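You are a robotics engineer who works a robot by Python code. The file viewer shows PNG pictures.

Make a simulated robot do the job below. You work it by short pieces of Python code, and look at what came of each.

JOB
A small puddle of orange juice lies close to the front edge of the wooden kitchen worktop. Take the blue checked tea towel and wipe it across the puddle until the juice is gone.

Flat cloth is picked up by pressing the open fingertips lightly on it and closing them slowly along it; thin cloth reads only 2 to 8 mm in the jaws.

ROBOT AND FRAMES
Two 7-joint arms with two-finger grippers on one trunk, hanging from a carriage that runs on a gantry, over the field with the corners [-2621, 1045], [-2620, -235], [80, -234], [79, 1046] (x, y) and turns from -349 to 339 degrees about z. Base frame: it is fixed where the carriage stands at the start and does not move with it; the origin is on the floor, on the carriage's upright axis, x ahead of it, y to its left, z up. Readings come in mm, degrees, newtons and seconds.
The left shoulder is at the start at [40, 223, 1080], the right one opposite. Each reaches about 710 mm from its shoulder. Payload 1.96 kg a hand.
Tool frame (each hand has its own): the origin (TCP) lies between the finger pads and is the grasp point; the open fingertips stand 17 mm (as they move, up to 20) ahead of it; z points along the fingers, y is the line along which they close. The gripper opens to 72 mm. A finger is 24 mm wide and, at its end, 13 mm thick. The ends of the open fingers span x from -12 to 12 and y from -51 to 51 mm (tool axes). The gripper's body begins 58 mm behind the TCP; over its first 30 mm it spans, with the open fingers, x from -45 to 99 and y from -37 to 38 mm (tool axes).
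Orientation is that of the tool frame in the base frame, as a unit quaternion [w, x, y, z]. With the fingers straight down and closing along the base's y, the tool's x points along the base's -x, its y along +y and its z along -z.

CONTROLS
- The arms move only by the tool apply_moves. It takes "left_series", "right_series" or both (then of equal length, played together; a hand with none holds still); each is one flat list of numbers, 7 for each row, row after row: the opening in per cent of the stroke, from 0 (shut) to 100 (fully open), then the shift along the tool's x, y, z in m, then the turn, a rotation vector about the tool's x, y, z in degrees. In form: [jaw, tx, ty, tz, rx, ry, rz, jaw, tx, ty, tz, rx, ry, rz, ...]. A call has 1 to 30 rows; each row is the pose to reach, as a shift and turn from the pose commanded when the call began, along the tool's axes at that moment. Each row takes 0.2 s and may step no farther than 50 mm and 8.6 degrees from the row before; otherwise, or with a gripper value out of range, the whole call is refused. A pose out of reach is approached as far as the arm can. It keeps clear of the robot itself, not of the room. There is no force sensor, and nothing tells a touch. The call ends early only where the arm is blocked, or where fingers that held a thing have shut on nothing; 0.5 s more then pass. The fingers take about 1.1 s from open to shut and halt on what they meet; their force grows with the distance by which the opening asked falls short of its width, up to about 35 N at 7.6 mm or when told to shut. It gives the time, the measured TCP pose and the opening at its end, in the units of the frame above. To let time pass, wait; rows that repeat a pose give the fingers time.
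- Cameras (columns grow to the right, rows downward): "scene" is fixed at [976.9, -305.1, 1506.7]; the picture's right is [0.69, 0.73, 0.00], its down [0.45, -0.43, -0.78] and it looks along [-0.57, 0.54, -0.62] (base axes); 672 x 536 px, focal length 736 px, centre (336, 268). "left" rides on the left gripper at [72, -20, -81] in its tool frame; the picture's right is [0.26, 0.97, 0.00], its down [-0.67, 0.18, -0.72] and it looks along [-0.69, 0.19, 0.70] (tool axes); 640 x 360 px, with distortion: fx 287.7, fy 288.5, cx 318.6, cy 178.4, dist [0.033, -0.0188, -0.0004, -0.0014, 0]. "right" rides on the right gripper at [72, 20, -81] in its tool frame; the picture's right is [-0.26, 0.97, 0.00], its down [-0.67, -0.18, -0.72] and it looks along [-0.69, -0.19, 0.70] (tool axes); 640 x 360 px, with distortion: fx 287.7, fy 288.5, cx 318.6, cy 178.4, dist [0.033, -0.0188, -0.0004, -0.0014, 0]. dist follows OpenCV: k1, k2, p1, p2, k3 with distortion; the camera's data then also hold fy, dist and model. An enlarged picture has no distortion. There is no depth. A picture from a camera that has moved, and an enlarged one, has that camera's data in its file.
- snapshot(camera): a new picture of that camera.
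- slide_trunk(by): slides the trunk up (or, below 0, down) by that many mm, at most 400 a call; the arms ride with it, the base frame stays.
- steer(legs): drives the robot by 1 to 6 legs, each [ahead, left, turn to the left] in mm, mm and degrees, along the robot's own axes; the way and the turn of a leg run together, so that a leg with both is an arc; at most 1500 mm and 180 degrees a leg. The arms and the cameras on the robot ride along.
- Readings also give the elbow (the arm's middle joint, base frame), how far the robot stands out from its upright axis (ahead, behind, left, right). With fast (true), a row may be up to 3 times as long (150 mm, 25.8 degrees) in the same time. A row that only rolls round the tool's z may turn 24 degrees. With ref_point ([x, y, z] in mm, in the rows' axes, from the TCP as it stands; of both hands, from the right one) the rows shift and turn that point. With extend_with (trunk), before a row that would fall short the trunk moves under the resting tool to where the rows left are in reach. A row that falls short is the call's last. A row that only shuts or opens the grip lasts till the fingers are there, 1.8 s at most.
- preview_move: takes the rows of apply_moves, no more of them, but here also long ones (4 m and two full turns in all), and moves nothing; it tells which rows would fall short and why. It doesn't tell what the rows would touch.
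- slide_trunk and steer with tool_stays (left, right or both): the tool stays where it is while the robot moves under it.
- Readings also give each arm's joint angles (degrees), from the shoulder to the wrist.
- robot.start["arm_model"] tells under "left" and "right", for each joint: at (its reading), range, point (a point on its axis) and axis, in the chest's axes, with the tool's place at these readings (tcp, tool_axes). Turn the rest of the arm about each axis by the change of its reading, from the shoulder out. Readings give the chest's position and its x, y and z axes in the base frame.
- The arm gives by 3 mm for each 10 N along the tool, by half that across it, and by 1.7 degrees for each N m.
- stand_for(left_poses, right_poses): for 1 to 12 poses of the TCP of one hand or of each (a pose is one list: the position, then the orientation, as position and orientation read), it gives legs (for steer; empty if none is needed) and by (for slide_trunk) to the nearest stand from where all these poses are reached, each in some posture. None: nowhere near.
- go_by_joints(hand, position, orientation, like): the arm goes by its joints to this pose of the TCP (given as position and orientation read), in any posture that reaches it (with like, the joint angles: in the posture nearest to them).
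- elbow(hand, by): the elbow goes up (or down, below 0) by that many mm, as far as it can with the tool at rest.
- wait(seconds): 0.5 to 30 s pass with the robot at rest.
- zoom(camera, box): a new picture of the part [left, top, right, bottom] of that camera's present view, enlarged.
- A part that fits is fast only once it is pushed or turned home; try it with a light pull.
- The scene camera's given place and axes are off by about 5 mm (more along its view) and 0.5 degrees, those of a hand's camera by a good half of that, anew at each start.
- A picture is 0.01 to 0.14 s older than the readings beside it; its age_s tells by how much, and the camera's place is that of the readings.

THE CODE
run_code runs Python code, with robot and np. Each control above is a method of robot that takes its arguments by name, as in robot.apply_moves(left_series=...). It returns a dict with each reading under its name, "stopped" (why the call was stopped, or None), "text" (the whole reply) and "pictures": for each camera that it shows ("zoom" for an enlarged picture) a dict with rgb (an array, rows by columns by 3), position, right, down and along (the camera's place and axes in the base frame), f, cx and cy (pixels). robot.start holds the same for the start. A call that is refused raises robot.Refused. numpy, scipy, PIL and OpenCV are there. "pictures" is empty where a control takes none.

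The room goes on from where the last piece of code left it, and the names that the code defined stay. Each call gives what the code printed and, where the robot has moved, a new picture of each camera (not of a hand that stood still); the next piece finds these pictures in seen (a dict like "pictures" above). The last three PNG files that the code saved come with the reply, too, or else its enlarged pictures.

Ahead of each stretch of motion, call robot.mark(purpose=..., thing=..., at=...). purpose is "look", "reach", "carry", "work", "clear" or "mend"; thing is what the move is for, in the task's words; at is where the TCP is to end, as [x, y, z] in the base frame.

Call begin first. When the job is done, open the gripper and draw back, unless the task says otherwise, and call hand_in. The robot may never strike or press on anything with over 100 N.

Request:
begin()

```text
The code runs in /workdir/runs/start0.
t: 0.0
left_position: [345.3, 284.5, 1151.8]
left_orientation: [0.0, 0.0, 1.0, 0.0]
left_grip_width: 72.1
left_joint angles: [169.6, -5.8, -32.4, 90.0, -61.1, -78.1, 29.3]
left_elbow: [109.6, 211.1, 1333.4]
right_position: [362.9, -63.2, 1180.3]
right_orientation: [0.0, 0.001, 1.0, 0.0]
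right_grip_width: 72.2
right_joint angles: [167.4, -7.5, 30.8, 75.7, 27.5, -89.6, 4.1]
right_elbow: [118.6, -176.7, 1325.7]
trunk travel left (down, up): [-403.0, 437.0]
robot x, y, heading: [1.6, -3.9, 0.1]
stands out: [407.0, 94.0, 366.0, 280.0]
chest position: [0.7, -0.3, 1080.1]
chest axes: [[1.0, 0.0, 0.0], [0.0, 1.0, 0.0], [0.0, 0.0, 1.0]]
at 0 s; pictures: scene, right, left
```

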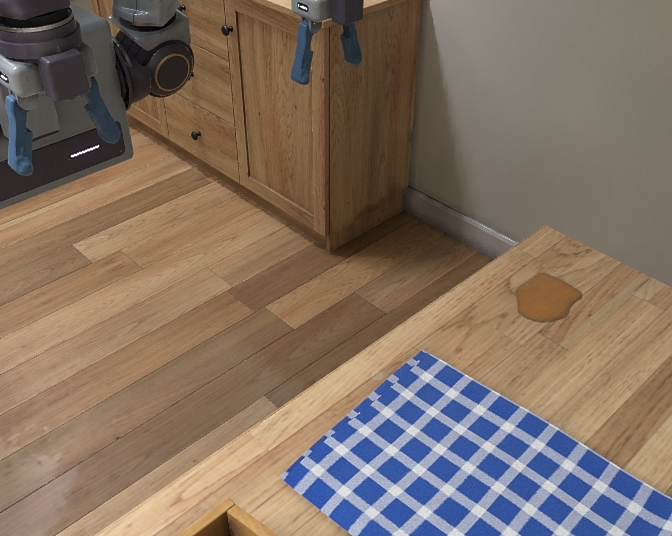

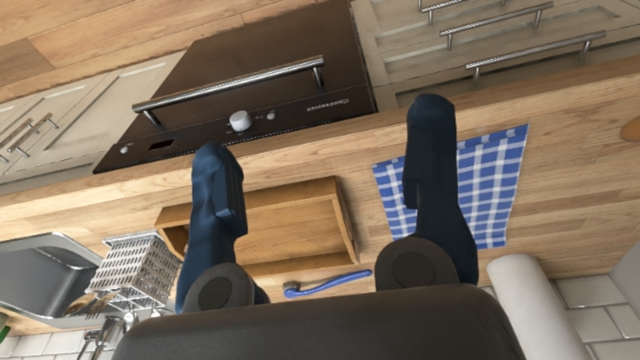

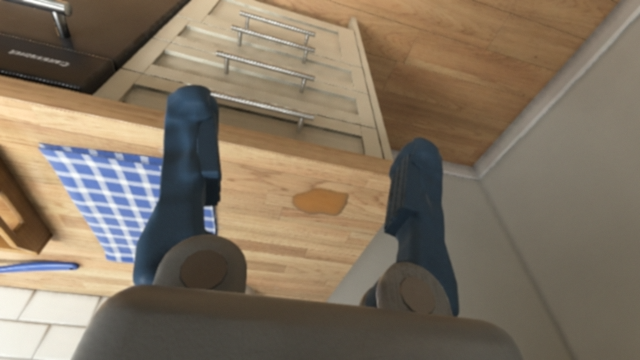

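```python
import json
s=robot.start
print(s.keys())
for k,p in s['pictures'].items():
    print(k,{a:(b if a!='rgb' else b.shape) for a,b in p.items()})
print(json.dumps(s['arm_model']))
z=robot.zoom(camera='scene',box=[260,320,480,536])
z2=robot.zoom(camera='scene',box=[470,200,672,380])
z3=robot.zoom(camera='left',box=[0,100,320,300])
```

```text
dict_keys(['stopped', 'text', 't', 'left_position', 'left_orientation', 'left_grip_width', 'left_joint angles', 'left_elbow', 'right_position', 'right_orientation', 'right_grip_width', 'right_joint angles', 'right_elbow', 'trunk travel left (down, up)', 'robot x, y, heading', 'stands out', 'chest position', 'chest axes', 'pictures', 'arm_model'])
scene {'position': array([ 976.9, -305.1, 1506.7]), 'right': array([0.6869, 0.7267, 0.    ]), 'down': array([ 0.452 , -0.4272, -0.7831]), 'along': array([-0.5691,  0.5379, -0.6219]), 'f': 736.3, 'cx': 336.0, 'cy': 268.0, 'age_s': 0.104, 'rgb': (536, 672, 3)}
right {'position': array([ 288.8,  -42.7, 1258.6]), 'right': array([0.2617, 0.9652, 0.0019]), 'down': array([ 0.6729, -0.1839,  0.7165]), 'along': array([ 0.6919, -0.1862, -0.6976]), 'f': 287.7, 'cx': 318.6, 'cy': 178.4, 'fy': 288.5, 'dist': array([ 0.033 , -0.0188, -0.0004, -0.0014,  0.    ]), 'model': 'radial', 'age_s': 0.02, 'rgb': (360, 640, 3)}
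left {'position': array([ 274.1,  264.4, 1232.4]), 'right': array([-2.629e-01,  9.648e-01,  1.000e-04]), 'down': array([0.6741, 0.1837, 0.7155]), 'along': array([ 0.6903,  0.1881, -0.6986]), 'f': 287.7, 'cx': 318.6, 'cy': 178.4, 'fy': 288.5, 'dist': array([ 0.033 , -0.0188, -0.0004, -0.0014,  0.    ]), 'model': 'radial', 'age_s': 0.017, 'rgb': (360, 640, 3)}
{"left": {"at": [169.6, -5.77, -32.41, 89.99, -61.14, -78.12, 29.25], "range": [[-66.0, 170.0], [-23.0, 147.0], [-147.0, 147.0], [2.0, 144.0], [-84.0, 84.0], [-115.0, 115.0], [-172.0, 172.0]], "point": [[40.0, 157.9, 0.0], [40.0, 222.7, 0.0], [54.0, 214.8, 76.5], [110.1, 211.3, 252.3], [286.5, 317.3, 259.2], [345.8, 284.1, 244.9], [345.8, 284.1, 189.9]], "axis": [[0.0, -1.0, 0.0], [-0.9836, 0.0, 0.1805], [-0.1796, 0.1005, -0.9786], [-0.5119, 0.8399, 0.1803], [0.1795, -0.1006, 0.9786], [-0.4887, -0.8725, -0.0001], [-0.0001, 0.0, 1.0]], "slides": [false, false, false, false, false, false, false], "tcp": [345.8, 284.1, 71.9], "tool_axes": [[-1.0, 0.0, -0.0001], [0.0, 1.0, 0.0], [0.0001, 0.0, -1.0]]}, "right": {"at": [167.39, -7.48, 30.83, 75.66, 27.51, -89.62, 4.11], "range": [[-66.0, 170.0], [-23.0, 147.0], [-147.0, 147.0], [2.0, 144.0], [-84.0, 84.0], [-115.0, 115.0], [-172.0, 172.0]], "point": [[40.0, -157.9, 0.0], [40.0, -222.7, 0.0], [56.9, -212.5, 75.7], [119.3, -174.6, 245.1], [293.1, -67.6, 271.9], [362.3, -62.6, 271.5], [362.4, -62.6, 216.5]], "axis": [[0.0, -1.0, 0.0], [0.9759, 0.0, -0.2184], [0.2165, 0.1302, 0.9676], [-0.5246, 0.8513, 0.0029], [-0.0059, -0.0003, -1.0], [0.0721, -0.9974, -0.0002], [0.0007, 0.0002, -1.0]], "slides": [false, false, false, false, false, false, false], "tcp": [362.5, -62.6, 98.5], "tool_axes": [[-1.0, -0.0005, -0.0007], [-0.0005, 1.0, 0.0002], [0.0007, 0.0002, -1.0]]}}
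at 0 s; pictures: 002_zoom.png, 003_zoom.png, 004_zoom.png
```

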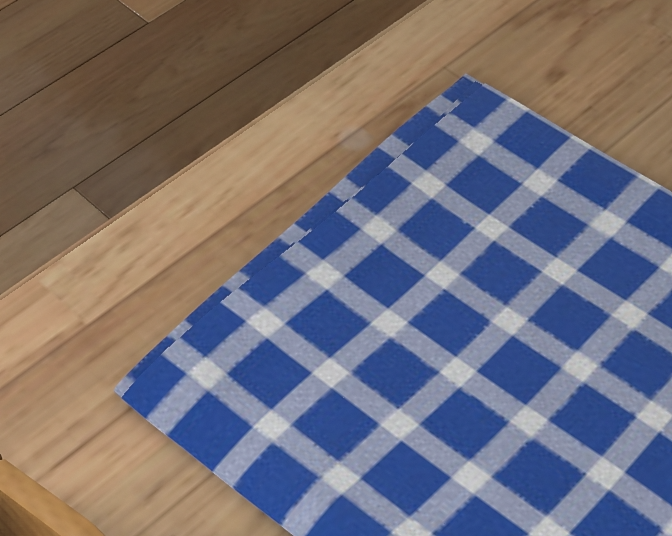

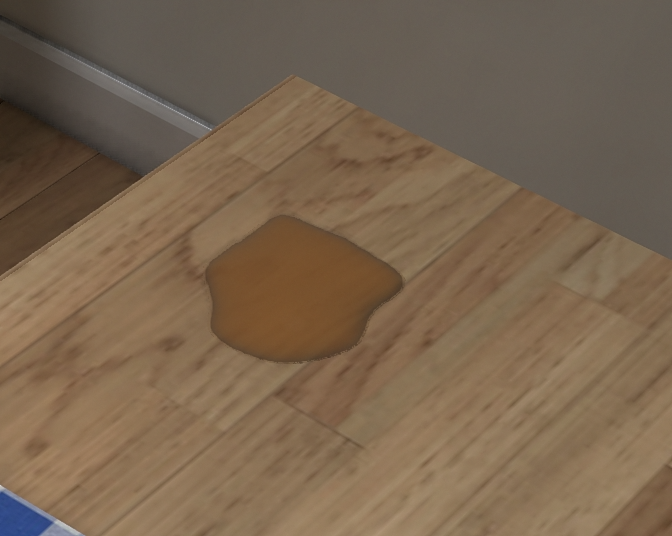

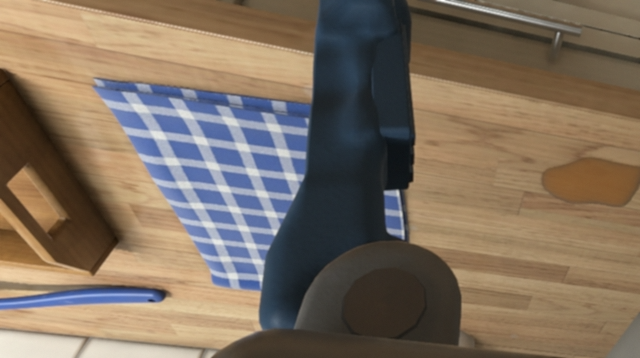

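```python
import cv2
from PIL import Image
from scipy.spatial.transform import Rotation as R
def ray(p,uv):
    u,v=uv
    if 'dist' in p:
        K=np.array([[p['f'],0,p['cx']],[0,p['fy'],p['cy']],[0,0,1]])
        x,y=cv2.undistortPoints(np.array([[[u,v]]],float),K,np.array(p['dist']))[0,0]
    else:
        x=(u-p['cx'])/p['f'];y=(v-p['cy'])/p.get('fy',p['f'])
    d=np.array(p['right'])*x+np.array(p['down'])*y+np.array(p['along'])
    return np.array(p['position'],float),d/np.linalg.norm(d)
def tri(*rs):
    A=np.zeros((3,3));b=np.zeros(3)
    for o,d in rs:
        M=np.eye(3)-np.outer(d,d);A+=M;b+=M@o
    x=np.linalg.solve(A,b)
    return x.round(1),[round(np.linalg.norm(np.cross(x-o,d)),1) for o,d in rs]
def onz(p,uv,z):
    o,d=ray(p,uv);return o+d*(z-o[2])/d[2]
def proj(p,X):
    X=np.array(X,float)-p['position']
    c=np.array([X@p['right'],X@p['down'],X@p['along']])
    if 'dist' in p:
        K=np.array([[p['f'],0,p['cx']],[0,p['fy'],p['cy']],[0,0,1]])
        return cv2.projectPoints(c[None],np.zeros(3),np.zeros(3),K,np.array(p['dist']))[0][0,0]
    return np.array([p['cx']+p['f']*c[0]/c[2],p['cy']+p.get('fy',p['f'])*c[1]/c[2]])
P=s['pictures']
Z1=z['pictures']['zoom'];Z2=z2['pictures']['zoom'];Z3=z3['pictures']['zoom']
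print({a:b for a,b in Z3.items() if a!='rgb'})
Z4=robot.zoom(camera='left',box=[260,130,420,230])['pictures']['zoom']
Z5=robot.zoom(camera='right',box=[350,100,640,270])['pictures']['zoom']
Z6=robot.zoom(camera='left',box=[0,120,160,220])['pictures']['zoom']
```

```text
{'position': array([ 274.1,  264.4, 1232.4]), 'right': array([-2.629e-01,  9.648e-01,  1.000e-04]), 'down': array([0.6741, 0.1837, 0.7155]), 'along': array([ 0.6903,  0.1881, -0.6986]), 'f': 519.0, 'cx': 589.6, 'cy': 140.5, 'age_s': 0.017}
at 0 s; pictures: 005_zoom.png, 006_zoom.png, 007_zoom.png
```

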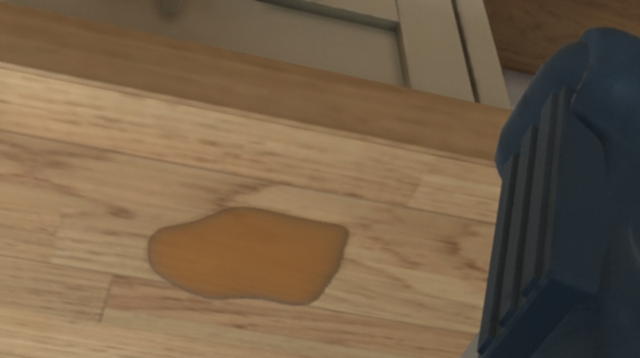

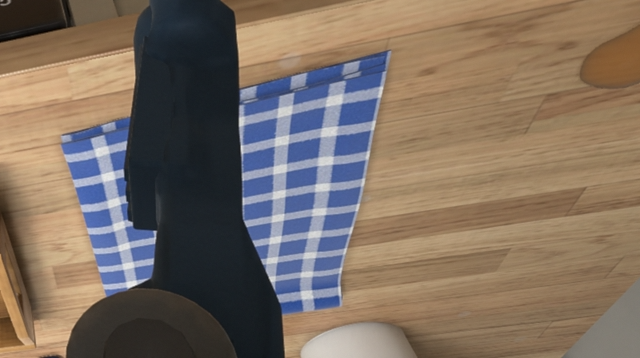

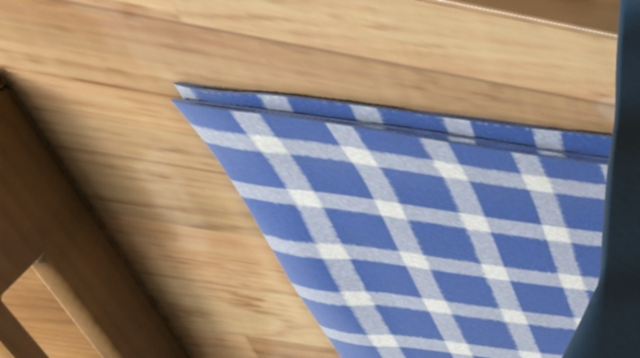

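```python
print('towel FR',tri(ray(Z1,(116,390)),ray(Z6,(175,84)),ray(Z5,(61,136))))
print('towel FL',tri(ray(Z1,(466,74)),ray(Z5,(391,50))))
print('puddle corner',tri(ray(Z2,(281,214)),ray(Z4,(347,229))))
print('puddle corner2',tri(ray(Z2,(403,281)),ray(Z4,(310,303))))
print('plank',tri(ray(Z2,(362,447)),ray(Z4,(102,320))), tri(ray(Z2,(275,394)),ray(Z4,(111,275))))
```

```text
towel FR (array([628. , -45.4, 908.6]), [np.float64(2.6), np.float64(1.6), np.float64(3.5)])
towel FL (array([605.5, 185.6, 907.5]), [np.float64(3.2), np.float64(3.2)])
puddle corner (array([616.4, 406.7, 906.6]), [np.float64(3.2), np.float64(3.2)])
puddle corner2 (array([677.2, 407.9, 905.3]), [np.float64(3.5), np.float64(3.5)])
plank (array([720.9, 307.7, 905.6]), [np.float64(2.5), np.float64(2.5)]) (array([681.2, 305.9, 907. ]), [np.float64(1.8), np.float64(1.8)])
at 0 s; pictures: none, as the robot has not moved
```

```python
def projN(p,X):
    X=X-p['position']
    c=np.stack([X@p['right'],X@p['down'],X@p['along']],-1)
    x=c[...,0]/c[...,2];y=c[...,1]/c[...,2]
    if 'dist' in p:
        k1,k2,p1,p2,k3=p['dist'];r2=x*x+y*y
        f=1+k1*r2+k2*r2*r2
        x,y=x*f+2*p1*x*y+p2*(r2+2*x*x),y*f+p1*(r2+2*y*y)+2*p2*x*y
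        x=np.where(r2>3,1e3,x)
    return (p['cx']+p['f']*x).astype(np.float32),(p['cy']+p.get('fy',p['f'])*y).astype(np.float32)
def top(p,z=905,xr=(500,1200),yr=(-200,560),sc=1.0,grid=True):
    xs=np.arange(xr[1],xr[0],-1/sc);ys=np.arange(yr[1],yr[0],-1/sc)
    X,Y=np.meshgrid(xs,ys,indexing='ij')
    u,v=projN(p,np.stack([X,Y,np.full_like(X,z)],-1))
    im=cv2.remap(np.ascontiguousarray(p['rgb']),u,v,cv2.INTER_CUBIC)
    if grid:
        for x in range(int(np.ceil(xr[0]/100))*100,xr[1],100):
            r=int((xr[1]-x)*sc);cv2.line(im,(0,r),(im.shape[1],r),(0,255,0),1);cv2.putText(im,str(x),(2,r-2),0,.4,(255,255,0))
        for y in range(int(np.ceil(yr[0]/100))*100,yr[1],100):
            c=int((yr[1]-y)*sc);cv2.line(im,(c,0),(c,im.shape[0]),(0,255,0),1);cv2.putText(im,str(y),(c+2,12),0,.4,(255,255,0))
    return im
for k in P: Image.fromarray(top(P[k])).save(f'top_{k}.png')
```

```text
at 0 s; pictures: top_scene.png, top_right.png, top_left.png
```

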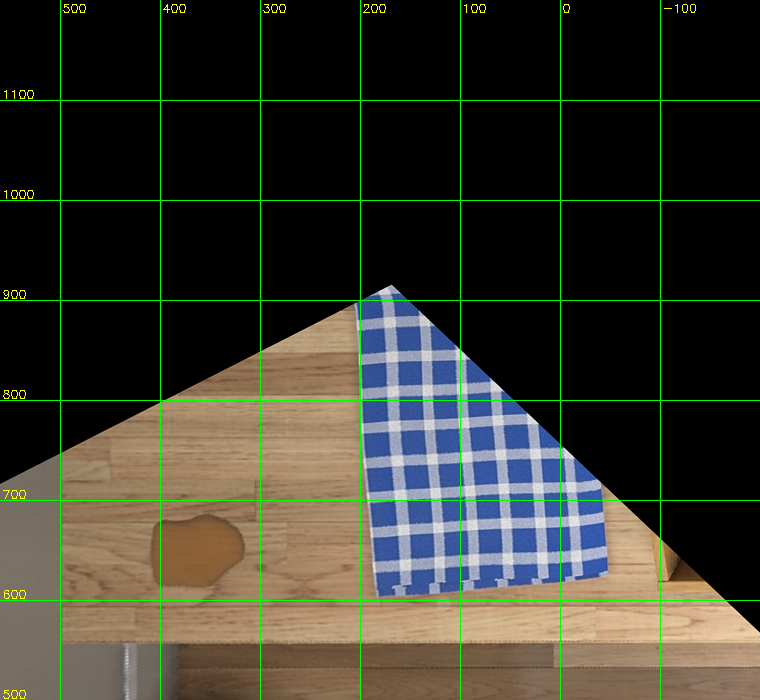

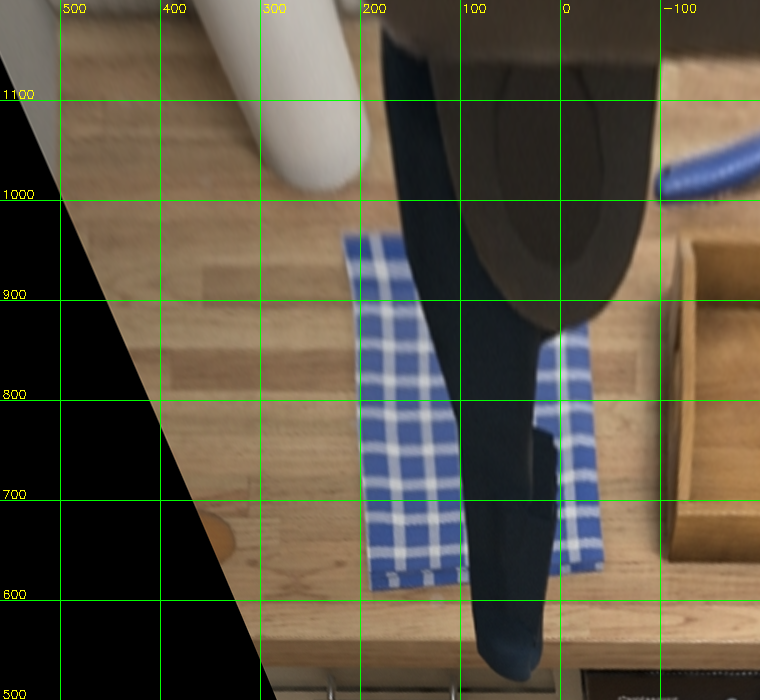

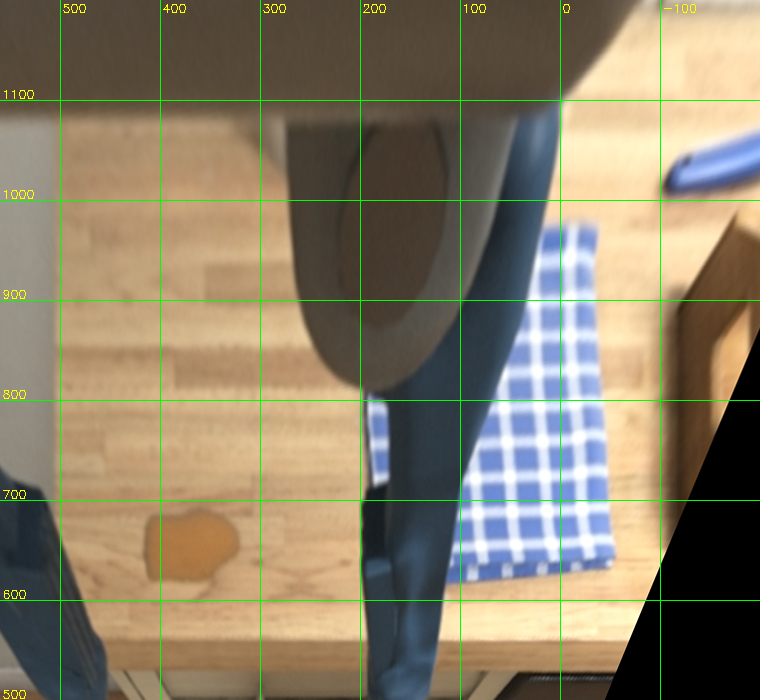

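```python
Za=robot.zoom(camera='scene',box=[390,335,490,415])['pictures']['zoom']
Zb=robot.zoom(camera='left',box=[25,130,125,186])['pictures']['zoom']
Zc=robot.zoom(camera='right',box=[460,110,560,166])['pictures']['zoom']
q=[0,0,1,0]
poses=[[680,120,1000]+q,[680,120,921]+q,[650,300,923]+q,[650,430,923]+q,[730,400,923]+q,[620,400,923]+q,[730,250,1000]+q]
r=robot.stand_for(left_poses=poses);print(r['text'])
print(onz(P['left'],(475,170),0),onz(P['left'],(620,10),0),onz(P['scene'],(331,252),0),onz(P['scene'],(405,212),0))
```

```text
legs: [[79.5, 149.9, 0.0], [0.0, 0.0, -60.0]]
by: 0.0
[1180.26323305 1471.27933734    0.        ] [ 302.37193781 1468.89054204    0.        ] [-476.75290488 1045.58364928    0.        ] [-467.54847832 1405.63390606    0.        ]
at 0 s; pictures: scene, 008_zoom.png, 009_zoom.png, 010_zoom.png
```

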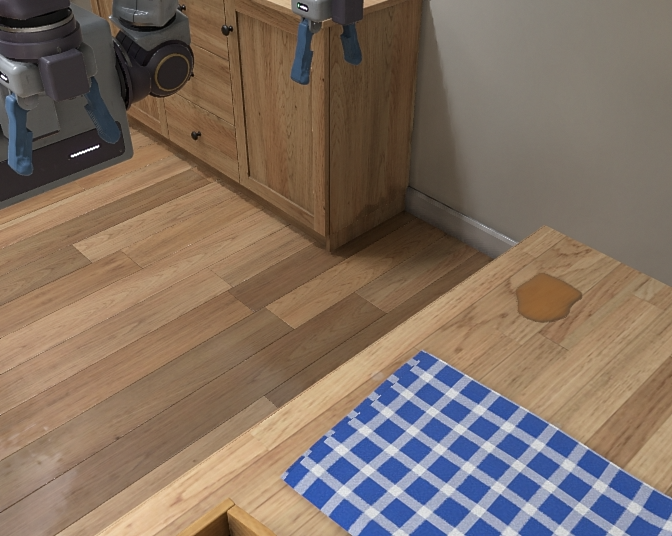

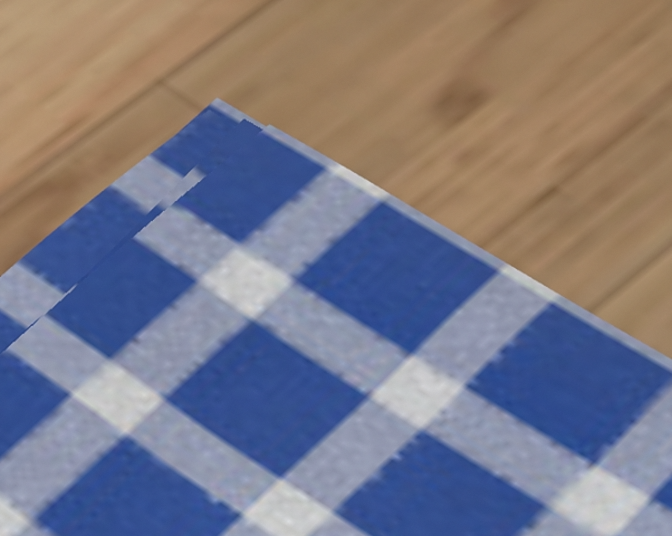

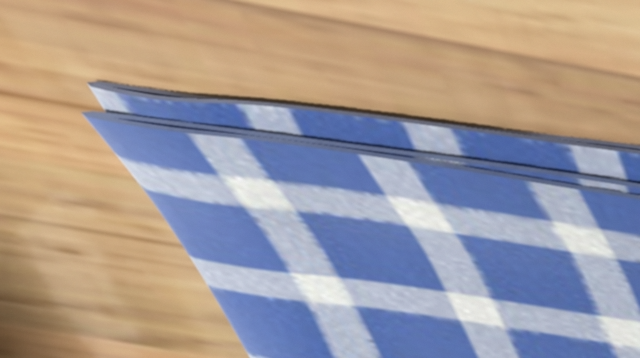

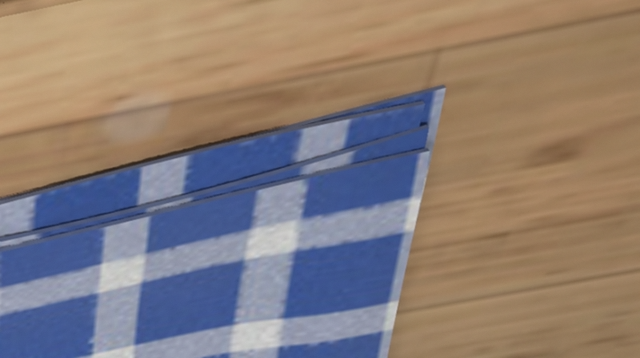

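```python
from scipy.optimize import least_squares
M=s['arm_model']['left']
def fk(qd):
    Rm=np.eye(3);t=np.zeros(3);pts=[]
    for i in range(7):
        a=np.array(M['axis'][i]);a=a/np.linalg.norm(a);p=np.array(M['point'][i])
        pts.append(Rm@p+t)
        Ri=R.from_rotvec(a*np.radians(qd[i]-M['at'][i])).as_matrix()
        t=t+Rm@(p-Ri@p);Rm=Rm@Ri
    return Rm@np.array(M['tcp'])+t,Rm@np.array(M['tool_axes']).T,pts
lo,hi=np.array(M['range']).T
Rdown=np.diag([-1.,1,-1])
def Rz(a):return R.from_euler('z',a,degrees=True).as_matrix()
def ik(p,Rt,base,q0):
    x,y,h,zc=base
    pc=Rz(-h)@(np.array(p)-[x,y,zc]);Rc=Rz(-h)@Rt
    def f(qq):
        a,b,_=fk(qq)
        return np.r_[a-pc,300*R.from_matrix(b@Rc.T).as_rotvec(),0.02*(qq-q0)]
    r=least_squares(f,np.clip(q0,lo+3.1,hi-3.1),bounds=(lo+3,hi-3))
    return r.x,np.linalg.norm(r.fun[:6]),Rz(h)@fk(r.x)[2][3]+[x,y,zc]
for e in (2,20,40,60,90):
    qq=np.array(M['at']);qq[3]=e;pts=fk(qq)[2];print(e,np.linalg.norm(pts[5]-pts[1]))
for base in [(76,146,-45,1080),(76,190,-60,1080),(76,146,-45,1180),(76,190,-60,1180)]:
  for yaw in (0,-30):
    print(base,yaw);q0=np.array(M['at'])
    for p in [x[:3] for x in poses]:
        q0,e,el=ik(p,Rz(yaw)@Rdown,base,q0);print('  ',p,q0.round(),round(e,1),el.round())
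```

```text
2 502.7843279166667
20 503.96229832340606
40 490.9710286519666
60 463.3409529877519
90 396.5328050366797
(76, 146, -45, 1080) 0
   [680, 120, 1000] [138.  11. -36.  72. -37. -63.  46.] 0.0 [ 438.  189. 1254.]
   [680, 120, 921] [129.  10. -36.  76. -35. -50.  43.] 0.0 [ 454.  168. 1223.]
   [650, 300, 923] [137.  16. -61.  96. -41. -40.  16.] 0.0 [ 454.  219. 1249.]
   [650, 430, 923] [141.  33. -75.  85. -44. -44.   3.] 0.0 [ 474.  297. 1233.]
   [730, 400, 923] [136.  45. -56.  58. -35. -60.  11.] 0.0 [ 494.  326. 1191.]
   [620, 400, 923] [144.  25. -73. 100. -38. -40.  -2.] 0.0 [ 455.  271. 1257.]
   [730, 250, 1000] [141.  27. -41.  64. -25. -69.  21.] 0.0 [ 469.  259. 1240.]
(76, 146, -45, 1080) -30
   [680, 120, 1000] [136.  10. -40.  69. -47. -62.  22.] 0.0 [ 442.  184. 1248.]
   [680, 120, 921] [127.   8. -41.  74. -44. -49.  18.] 0.0 [ 454.  161. 1216.]
   [650, 300, 923] [133.  15. -65.  95. -49. -38. -10.] 0.0 [ 459.  207. 1239.]
   [650, 430, 923] [137.  33. -78.  84. -52. -41. -22.] 0.0 [ 480.  290. 1224.]
   [730, 400, 923] [134.  45. -58.  56. -41. -59. -14.] 0.0 [ 496.  326. 1187.]
   [620, 400, 923] [140.  24. -76.  99. -43. -38. -29.] 0.0 [ 461.  262. 1250.]
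   [730, 250, 1000] [140.  27. -43.  63. -29. -68.  -6.] 0.0 [ 470.  258. 1238.]
(76, 190, -60, 1080) 0
   [680, 120, 1000] [145.  14. -51.  83. -36. -58.  42.] 0.0 [ 441.  175. 1273.]
   [680, 120, 921] [135.  16. -48.  87. -34. -45.  40.] 0.0 [ 461.  153. 1241.]
   [650, 300, 923] [143.  22. -76. 105. -40. -37.  12.] 0.0 [ 469.  204. 1260.]
   [650, 430, 923] [151.  39. -94.  93. -44. -40.  -2.] 0.0 [ 494.  283. 1243.]
   [730, 400, 923] [152.  48. -80.  69. -37. -53.   8.] 0.0 [ 512.  307. 1212.]
   [620, 400, 923] [150.  31. -92. 106. -40. -36.  -6.] 0.0 [ 477.  255. 1262.]
   [730, 250, 1000] [151.  30. -62.  75. -30. -63.  22.] 0.0 [ 477.  242. 1261.]
(76, 190, -60, 1080) -30
   [680, 120, 1000] [142.  14. -55.  82. -45. -57.  18.] 0.0 [ 443.  166. 1267.]
   [680, 120, 921] [132.  15. -53.  86. -42. -44.  14.] 0.0 [ 461.  143. 1234.]
   [650, 300, 923] [138.  22. -79. 104. -47. -35. -15.] 0.0 [ 474.  191. 1249.]
   [650, 430, 923] [146.  40. -96.  92. -51. -38. -28.] 0.0 [ 501.  275. 1233.]
   [730, 400, 923] [149.  49. -82.  68. -43. -52. -17.] 0.0 [ 515.  304. 1207.]
   [620, 400, 923] [146.  31. -94. 106. -46. -35. -33.] 0.0 [ 485.  245. 1253.]
   [730, 250, 1000] [150.  30. -64.  74. -35. -62.  -5.] 0.0 [ 479.  239. 1258.]
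(76, 146, -45, 1180) 0
   [680, 120, 1000] [126.  10. -36.  76. -35. -47.  42.] 0.0 [ 459.  164. 1313.]
   [680, 120, 921] [115.  12. -33.  73. -32. -39.  42.] 0.0 [ 478.  154. 1265.]
   [650, 300, 923] [121.  22. -54.  93. -40. -26.  17.] 0.0 [ 493.  212. 1287.]
   [650, 430, 923] [123.  41. -65.  82. -45. -30.   5.] 0.0 [ 508.  297. 1267.]
   [730, 400, 923] [117.  51. -45.  53. -36. -49.  13.] 0.0 [ 514.  325. 1230.]
   [620, 400, 923] [127.  34. -64.  97. -39. -25.   0.] 0.0 [ 499.  272. 1292.]
   [730, 250, 1000] [128.  29. -41.  67. -30. -53.  24.] 0.0 [ 493.  243. 1298.]
(76, 146, -45, 1180) -30
   [680, 120, 1000] [124.   8. -40.  75. -42. -46.  17.] 0.0 [ 459.  157. 1306.]
   [680, 120, 921] [113.  10. -37.  72. -39. -37.  16.] 0.0 [ 477.  147. 1259.]
   [650, 300, 923] [118.  20. -57.  92. -46. -24. -10.] 0.0 [ 494.  202. 1277.]
   [650, 430, 923] [119.  40. -67.  81. -51. -28. -21.] 0.0 [ 511.  291. 1259.]
   [730, 400, 923] [115.  51. -47.  52. -41. -48. -13.] 0.0 [ 515.  325. 1226.]
   [620, 400, 923] [124.  33. -65.  96. -43. -24. -28.] 0.0 [ 502.  265. 1285.]
   [730, 250, 1000] [127.  28. -43.  66. -34. -53.  -4.] 0.0 [ 494.  240. 1296.]
(76, 190, -60, 1180) 0
   [680, 120, 1000] [133.  17. -47.  87. -33. -43.  39.] 0.0 [ 468.  149. 1331.]
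   [680, 120, 921] [121.  21. -41.  85. -31. -33.  39.] 0.0 [ 492.  137. 1283.]
   [650, 300, 923] [127.  32. -66. 102. -40. -22.  13.] 0.0 [ 514.  197. 1295.]
   [650, 430, 923] [131.  51. -82.  90. -48. -25.   2.] 0.0 [ 534.  281. 1271.]
   [730, 400, 923] [131.  58. -69.  65. -41. -41.  12.] 0.0 [ 539.  304. 1248.]
   [620, 400, 923] [132.  44. -80. 103. -44. -20.  -2.] 0.0 [ 527.  254. 1290.]
   [730, 250, 1000] [136.  34. -60.  78. -36. -46.  25.] 0.0 [ 509.  219. 1315.]
(76, 190, -60, 1180) -30
   [680, 120, 1000] [130.  16. -51.  86. -40. -41.  13.] 0.0 [ 467.  140. 1325.]
   [680, 120, 921] [118.  19. -45.  84. -37. -32.  13.] 0.0 [ 489.  128. 1277.]
   [650, 300, 923] [123.  31. -68. 101. -46. -20. -14.] 0.0 [ 515.  186. 1285.]
   [650, 430, 923] [126.  51. -82.  89. -53. -23. -26.] 0.0 [ 538.  275. 1262.]
   [730, 400, 923] [128.  58. -69.  64. -45. -39. -15.] 0.0 [ 541.  302. 1243.]
   [620, 400, 923] [128.  43. -80. 103. -48. -19. -30.] 0.0 [ 530.  247. 1282.]
   [730, 250, 1000] [134.  34. -62.  77. -41. -45.  -3.] 0.0 [ 510.  215. 1311.]
at 0 s; pictures: none, as the robot has not moved
```

```python
robot.mark(purpose='reach',thing='blue checked tea towel',at=[680,120,922])
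r=robot.steer(legs=[[-17.7,200.6,-55]]);print(r['text'])
```

```text
t: 2.9
left_position: [505.1, 59.7, 1151.8]
left_orientation: [-0.001, 0.459, 0.888, 0.0]
left_grip_width: 72.1
left_joint angles: [169.6, -5.8, -32.4, 90.0, -61.1, -78.1, 29.3]
left_elbow: [309.6, 211.6, 1333.6]
right_position: [231.7, -153.8, 1178.8]
right_orientation: [0.0, 0.46, 0.888, 0.001]
right_grip_width: 72.2
right_joint angles: [167.4, -7.5, 30.8, 75.7, 27.5, -89.6, 4.1]
right_elbow: [-3.3, -20.4, 1326.3]
trunk travel left (down, up): [-403.0, 437.0]
robot x, y, heading: [71.5, 181.4, -54.7]
stands out: [407.0, 94.0, 366.0, 280.0]
chest position: [74.2, 178.6, 1079.0]
chest axes: [[0.5778, -0.8162, 0.0], [0.8162, 0.5778, -0.0002], [0.0001, 0.0001, 1.0]]
at 3 s; pictures: scene, right, left
```

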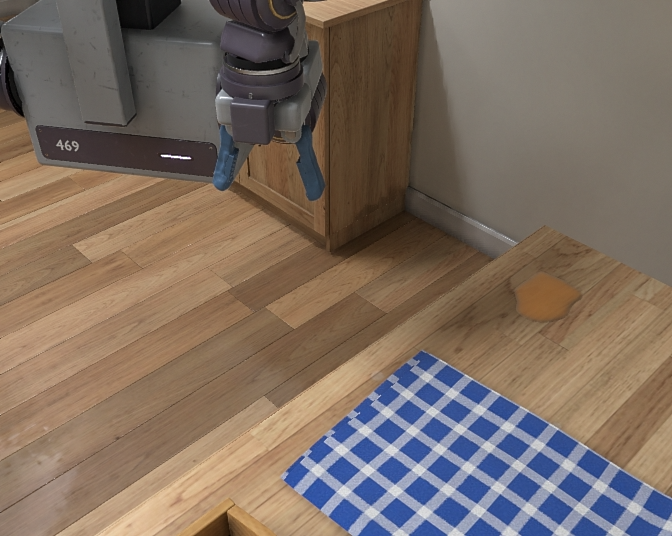

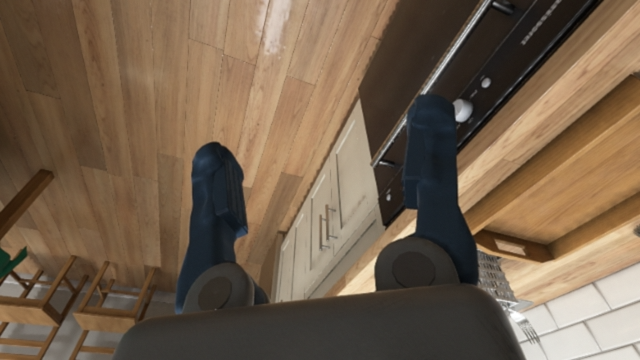

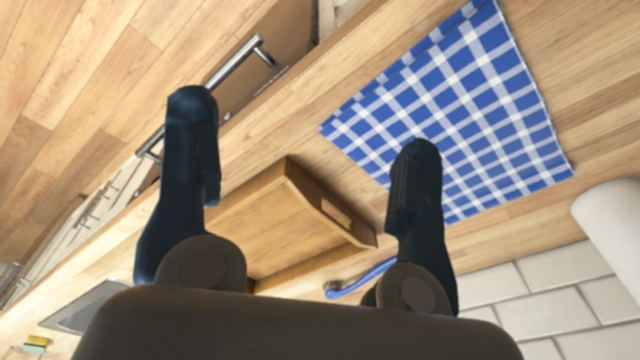

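```python
L1=seen['left'];S1=seen['scene']
L1z=robot.zoom(camera='left',box=[310,0,630,180])['pictures']['zoom']
def q2R(q):return R.from_quat([q[1],q[2],q[3],q[0]]).as_matrix()
cur_p=np.array(r['left_position'],float);cur_R=q2R(r['left_orientation'])
def rows(way):
    out=[]
    for jaw,p,Rt in way:
        out+= [float(jaw)]+list(cur_R.T@(np.array(p)-cur_p)/1000)+list(R.from_matrix(cur_R.T@Rt).as_rotvec(degrees=True))
    return [float(x) for x in out]
def play(way,**k):
    global cur_p,cur_R,r
    r=robot.apply_moves(left_series=rows(way),**k)
    if r['stopped'] is None: cur_p=np.array(way[-1][1],float);cur_R=way[-1][2]
    else: print('STOPPED',r['text'])
    print(r['t'],r['left_position'],r['left_orientation'],r['left_grip_width'],r['left_joint angles'],'cmd',cur_p.round(1))
    return r
def ease(n):
    t=np.arange(1,n+1)/n;return t*t*(3-2*t)
def bez(ps,t):
    ps=[np.array(p,float) for p in ps]
    while len(ps)>1: ps=[a+(b-a)*t for a,b in zip(ps,ps[1:])]
    return ps[0]
def slerp(A,B,t):return A@R.from_rotvec(t*R.from_matrix(A.T@B).as_rotvec()).as_matrix()
way=[(100,bez([cur_p,[685,120,1060],[685,120,970]],t),slerp(cur_R,Rdown,t)) for t in ease(12)]
pv=robot.preview_move(left_series=rows(way));print(pv['text'])
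```

```text
every row is in reach
at 3 s; pictures: scene, 015_zoom.png
```

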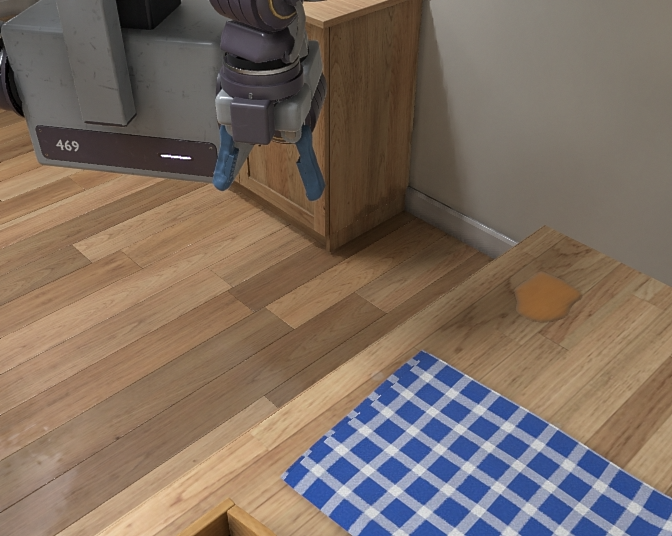

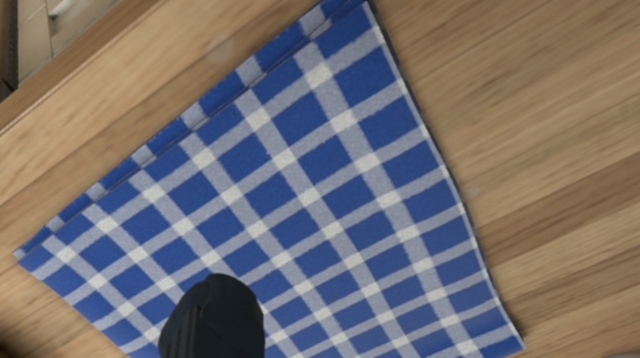

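```python
robot.mark(purpose='reach',thing='blue checked tea towel',at=[685,120,970])
play(way);print(r['text'])
```

```text
5.7 [685.6, 119.6, 968.8] [0.001, 0.001, 1.0, -0.003] 72.1 [139.2, 14.8, -43.1, 79.4, -33.7, -56.0, 41.2] cmd [685. 120. 970.]
t: 5.7
left_position: [685.6, 119.6, 968.8]
left_orientation: [0.001, 0.001, 1.0, -0.003]
left_grip_width: 72.1
left_joint angles: [139.2, 14.8, -43.1, 79.4, -33.7, -56.0, 41.2]
left_elbow: [450.3, 178.2, 1253.3]
right_position: [231.8, -153.6, 1178.7]
right_orientation: [0.0, 0.46, 0.888, 0.001]
right_grip_width: 72.2
right_joint angles: [167.4, -7.5, 30.8, 75.7, 27.5, -89.6, 4.1]
right_elbow: [-3.3, -20.4, 1326.3]
left joints allow a turn about the tool's z of: [240.0, -200.0]
trunk travel left (down, up): [-403.0, 437.0]
robot x, y, heading: [71.7, 181.6, -54.7]
stands out: [450.0, 94.0, 512.0, 280.0]
chest position: [74.4, 178.8, 1079.0]
chest axes: [[0.5775, -0.8164, 0.0], [0.8164, 0.5775, -0.0001], [0.0001, 0.0, 1.0]]
at 6 s; pictures: scene, left
```

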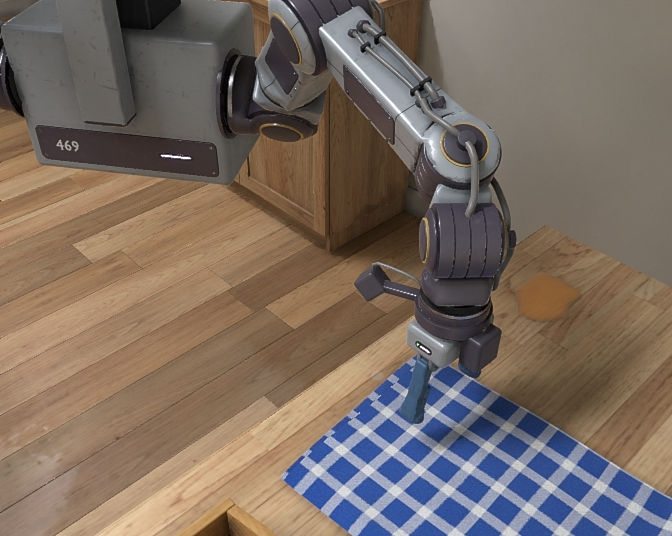

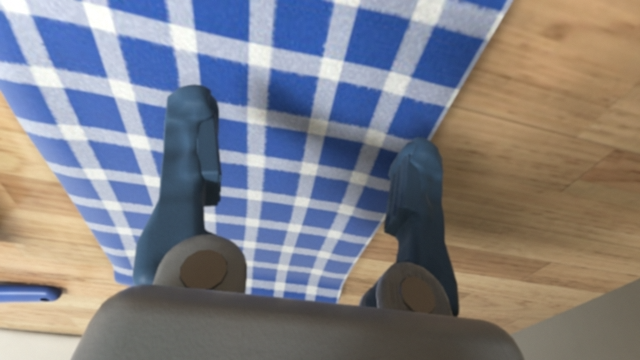

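```python
L2=seen['left'];S2=seen['scene']
def g(p,z,xr,yr,sc=1.5):
    a=cv2.cvtColor(top(p,z,xr,yr,sc,False),cv2.COLOR_RGB2GRAY).astype(np.float32)
    return cv2.GaussianBlur(a,(0,0),1.5)-cv2.GaussianBlur(a,(0,0),15)
def sweep(A,B,xr,yr,m=12):
    out=[]
    for zz in np.arange(890,925,1.):
        a=g(A,zz,xr,yr);b=g(B,zz,(xr[0]-m,xr[1]+m),(yr[0]-m,yr[1]+m))
        c=cv2.matchTemplate(b,a,cv2.TM_CCOEFF_NORMED);_,mx,_,loc=cv2.minMaxLoc(c)
        out.append((round(mx,3),zz,round(m-loc[1]/1.5,1),round(m-loc[0]/1.5,1)))
    return sorted(out)[::-1][:4]
print('towel L2-L1',sweep(L2,L1,(660,780),(85,150)))
print('towel L2-S1',sweep(L2,S1,(660,780),(85,150)))
print('wood L2-L1',sweep(L2,L1,(630,780),(260,320)))
print('wood L2-S1',sweep(L2,P['scene'],(630,780),(260,320)))
print('wood L2-L0',sweep(L2,P['left'],(630,780),(260,320)))
# white crossings
def cross(p,zz=908):
    im=top(p,zz,(600,900),(-60,220),2,False).astype(np.float32)
    a=cv2.GaussianBlur(im[...,0],(0,0),7)-cv2.GaussianBlur(im[...,0],(0,0),20)
    mx=(a==cv2.dilate(a,np.ones((41,41))))&(a>20)
    return np.array([[900-i/2,220-j/2,zz] for i,j in zip(*np.nonzero(mx))])
c2,c1,cs=cross(L2),cross(L1),cross(S1)
A=[];B=[];C=[]
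for x in c2:
    i=np.argmin(np.linalg.norm(c1-x,axis=1));j=np.argmin(np.linalg.norm(cs-x,axis=1))
    if np.linalg.norm(c1[i]-x)<12 and np.linalg.norm(cs[j]-x)<14:
        print(x[:2],(c1[i]-x)[:2],(cs[j]-x)[:2],tri(ray(L2,proj(L2,x)),ray(L1,proj(L1,c1[i])))[0],tri(ray(L2,proj(L2,x)),ray(S1,proj(S1,cs[j])))[0])
Image.fromarray(np.hstack([top(p,908,(560,1000),(-80,340)) for p in (L2,L1,S1)])).save('t.png')
```

```text
towel L2-L1 [(0.944, np.float64(911.0), -3.3, 1.3), (0.943, np.float64(912.0), -3.3, 2.0), (0.943, np.float64(910.0), -3.3, 1.3), (0.942, np.float64(913.0), -3.3, 2.0)]
towel L2-S1 [(0.948, np.float64(913.0), 2.0, -5.3), (0.947, np.float64(914.0), 3.3, -6.0), (0.947, np.float64(912.0), 0.7, -5.3), (0.943, np.float64(911.0), 0.0, -4.7)]
wood L2-L1 [(0.029, np.float64(890.0), 12.0, -12.0), (0.026, np.float64(891.0), 11.3, -12.0), (0.024, np.float64(892.0), -2.0, -12.0), (0.022, np.float64(893.0), -2.0, -12.0)]
wood L2-S1 [(0.359, np.float64(920.0), 12.0, 6.0), (0.352, np.float64(921.0), 12.0, 5.3), (0.35, np.float64(919.0), 11.3, 6.0), (0.34, np.float64(918.0), 10.7, 5.3)]
wood L2-L0 [(0.299, np.float64(898.0), 9.3, 10.7), (0.299, np.float64(897.0), 10.0, 10.0), (0.297, np.float64(899.0), 8.0, 11.3), (0.297, np.float64(896.0), 11.3, 9.3)]
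[888.  171.5] [-5.5  0. ] [-9.5 -3. ] [876.2 169.5 913.4] [879.1 167.9 911.5]
[888.  135.5] [-5.5  1. ] [-9. -1.] [873.5 134.8 915.1] [879.7 133.5 911.5]
[855.  201.5] [-6. -5.] [1.5 4. ] [834.3 193.  920. ] [856.6 203.3 908.1]
[854.  98.] [-6.   2.5] [-9.   0.5] [831.5  99.5 921.3] [846.1  97.2 911.9]
[853.  169.5] [-5.5  0. ] [-8.5 -3.5] [841.8 167.5 913.7] [845.2 165.8 911.3]
[852.5 134. ] [-5.  1.] [-7.  -2.5] [838.8 133.2 915.6] [846.2 131.7 910.6]
[820.5  65. ] [-5. -1.] [-7.5 -0.5] [805.1  66.4 917.9] [814.4  64.5 911. ]
[819.  98.] [-5.   1.5] [-6.5 -1.5] [795.8  99.1 924.1] [813.6  96.7 910.6]
[817.5 168.5] [-5.  0.] [-7.5 -3.5] [808.9 166.8 912.7] [810.9 164.8 911.3]
[817.5 133.5] [-5.  1.] [-6.5 -3. ] [803.8 132.6 916.7] [811.9 131.  910.5]
[784.  96.] [-4.5  2. ] [-5.5 -1.5] [751.3  97.9 935.4] [779.7  94.7 910.4]
[782.5 167.5] [-4.5  0.5] [-7.  -3.5] [779.3 167.3 908.7] [776.6 163.7 911.5]
[782. 132.] [-4.  1.] [-5.5 -3. ] [774.2 131.7 913.2] [777.5 129.6 910.4]
[755. -14.] [-4.   4.5] [-9.5  6. ] [745.1  -6.8 916.1] [748.4 -10.  913.8]
[749.   93.5] [-3.5  1.5] [-4.5 -1.5] [ 651.3   98.9 1010.6] [745.8  92.3 910.1]
[746.5 164. ] [-3.5  1. ] [-5.5 -3. ] [749.5 166.  902.8] [742.2 160.7 911.2]
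[746.5 129. ] [-3.  1.] [-4. -3.] [751.8 130.4 900.6] [743.5 126.9 909.7]
[719.5 -16.5] [-3.5  5. ] [-5.  4.] [712.4  -9.6 914.9] [716.5 -13.9 911.6]
[717.  20.] [-3.   3.5] [-3.5  0.5] [710.7  24.5 914.3] [715.   20.3 909.8]
[716.  89.] [-4.5  3. ] [-5.  -0.5] [728.5  89.2 888.7] [712.9  88.1 910.9]
[709.  161.5] [-0.5  0.5] [-2.5 -3.5] [710.4 162.4 905.8] [707.1 159.1 909.3]
[688.5 -17. ] [-8.  4.] [-7.5  2. ] [685.7 -15.5 906.4] [684.8 -15.5 911.7]
[681.5  17.5] [-2.5  3.5] [-2.  1.] [678.4  20.8 911.3] [680.5  18.  909.4]
[680.  53.] [-1.5  2.5] [-1.5 -0.5] [678.1  54.8 910. ] [679.2  52.7 908.5]
[679.5  88. ] [-2.5  2. ] [-2.5 -2. ] [682.7  88.4 900.4] [678.1  86.9 908.7]
[677. 123.] [-2.5  1.5] [-2.5 -3. ] [681.8 124.8 897.4] [675.5 121.3 908.9]
[675.5 159. ] [-2.  0.] [-3.5 -4.5] [676.6 160.  904.3] [673.3 155.6 910.2]
[651.5 122. ] [-10.    0.5] [-11.5  -3.5] [658.2 124.9 880.9] [646.5 117.  916.4]
[642. 157.] [-2.5  0. ] [-4.5 -4. ] [642.5 158.2 903.6] [640.1 153.  911.7]
at 6 s; pictures: t.png
```

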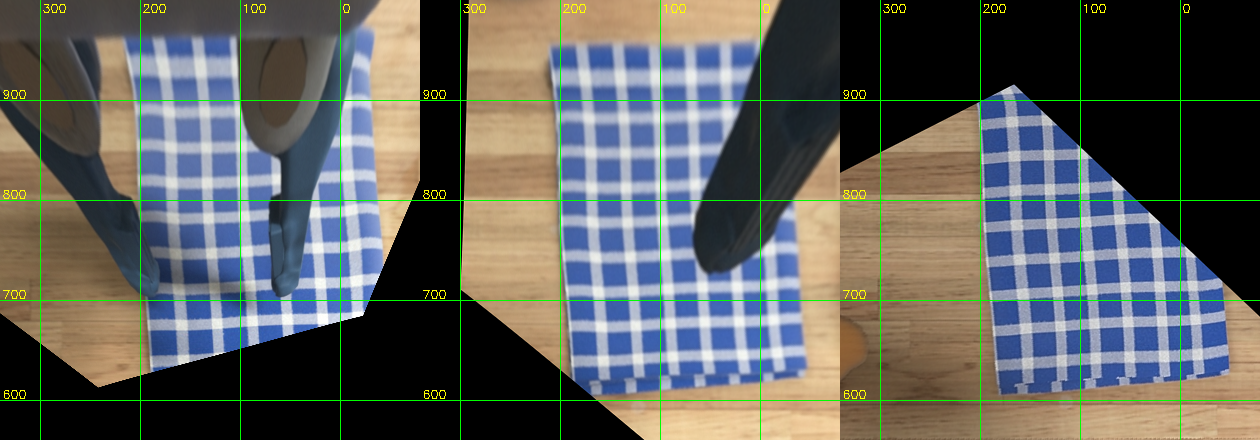

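```python
robot.mark(purpose='reach',thing='blue checked tea towel',at=[685,120,923])
play([(100,[685,120,zz],Rdown) for zz in (960,945,933,926,923)])
```

```text
7.1 [686.2, 119.8, 930.4] [0.001, 0.002, 1.0, 0.004] 72.1 [134.0, 15.1, -42.0, 80.9, -32.1, -50.2, 40.2] cmd [685. 120. 923.]
at 7 s; pictures: scene, left
```

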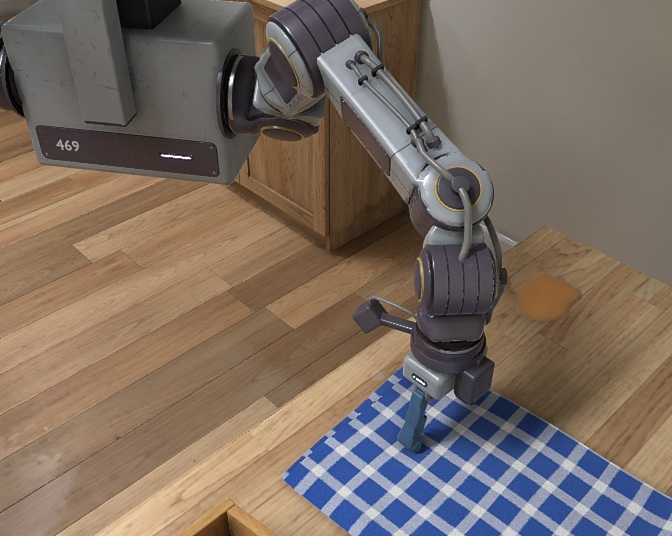

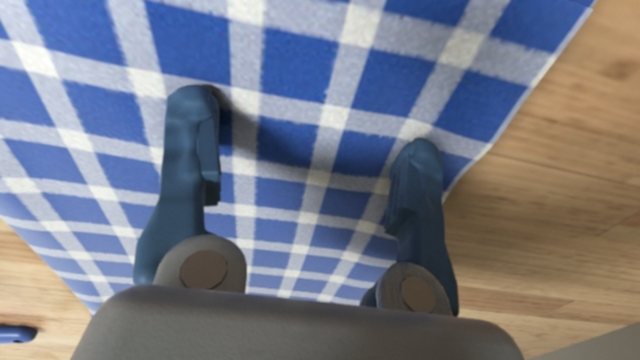

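```python
L3=seen['left']
robot.mark(purpose='reach',thing='blue checked tea towel',at=[685,120,930])
js=np.linspace(100,0,13)[1:]
zs=[927,928,928.5,929,929.5,930,930,930,930,930,930,930]
play([(j,[685,120,zz],Rdown) for j,zz in zip(js,zs)]+[(0,[685,120,930],Rdown)])
```

```text
11.9 [686.0, 120.0, 932.9] [0.001, 0.001, 1.0, 0.0] 7.2 [134.6, 15.4, -42.0, 80.8, -32.2, -50.5, 40.0] cmd [685. 120. 930.]
at 12 s; pictures: scene, left
```

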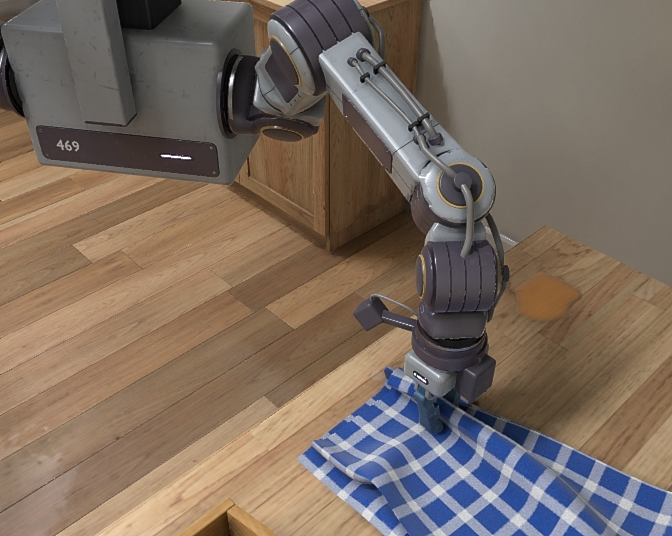

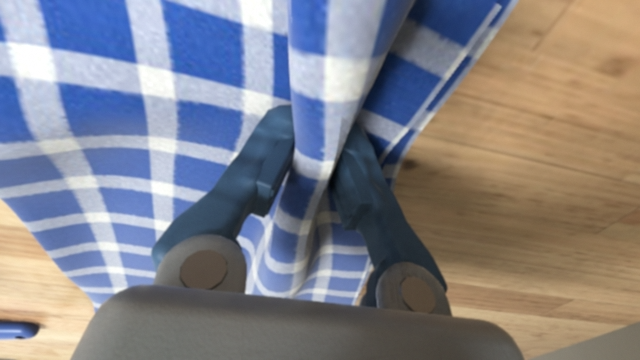

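```python
Zd=robot.zoom(camera='scene',box=[290,340,536,536])['pictures']['zoom']
Image.fromarray(Zd['rgb']).save('z.png')
Image.fromarray(np.hstack([top(p,912,(540,1000),(-80,340),1.4) for p in (seen['left'],seen['scene'])])).save('t.png')
```

```text
at 12 s; pictures: z.png, t.png
```

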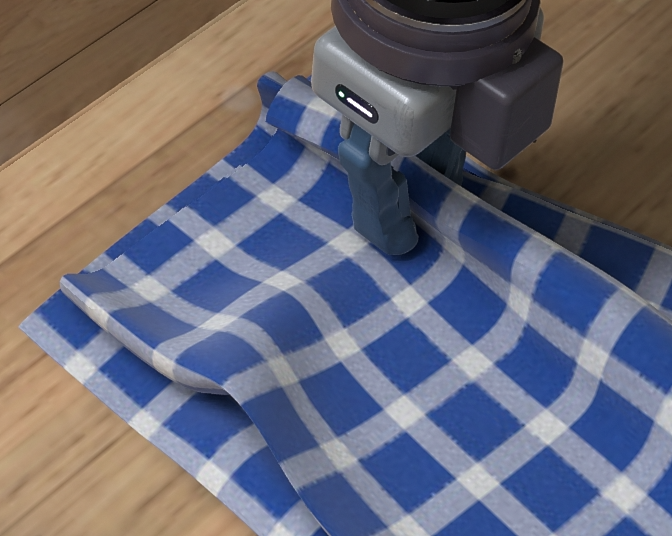

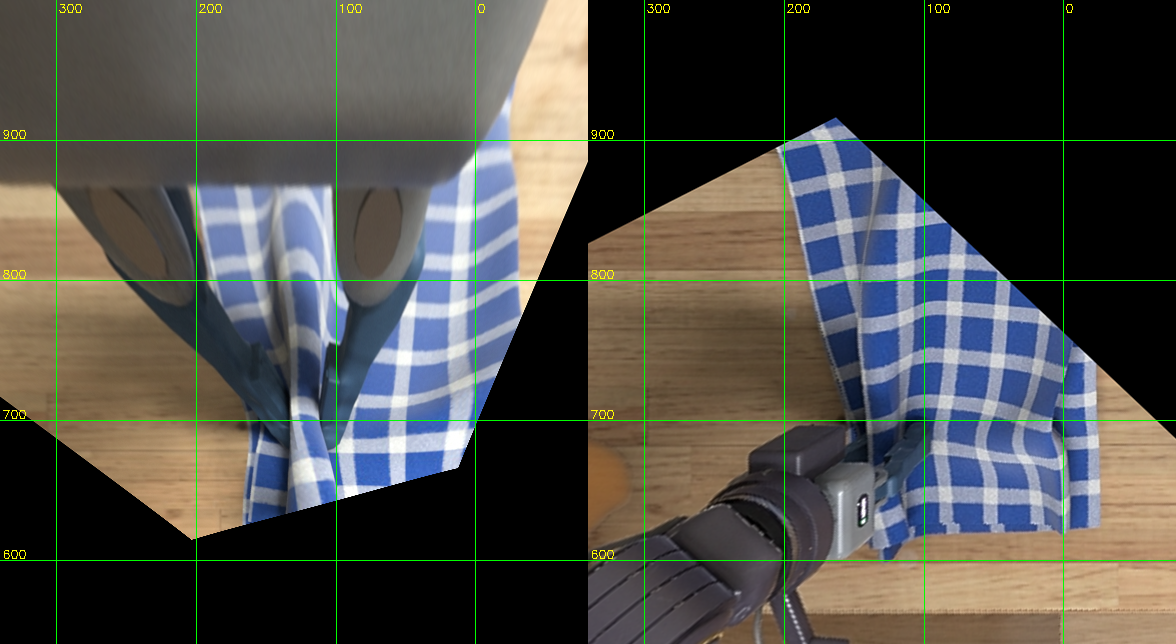

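```python
robot.mark(purpose='carry',thing='blue checked tea towel',at=[652,268,932])
way=[(0,bez([cur_p,[685,135,975],[655,235,970],[652,268,932]],t),Rdown) for t in ease(10)]
play(way)
```

```text
14.3 [652.2, 269.3, 933.8] [0.001, 0.002, 1.0, -0.001] 5.2 [141.8, 16.8, -65.9, 101.4, -38.3, -40.2, 17.9] cmd [652. 268. 932.]
at 14 s; pictures: scene, left
```

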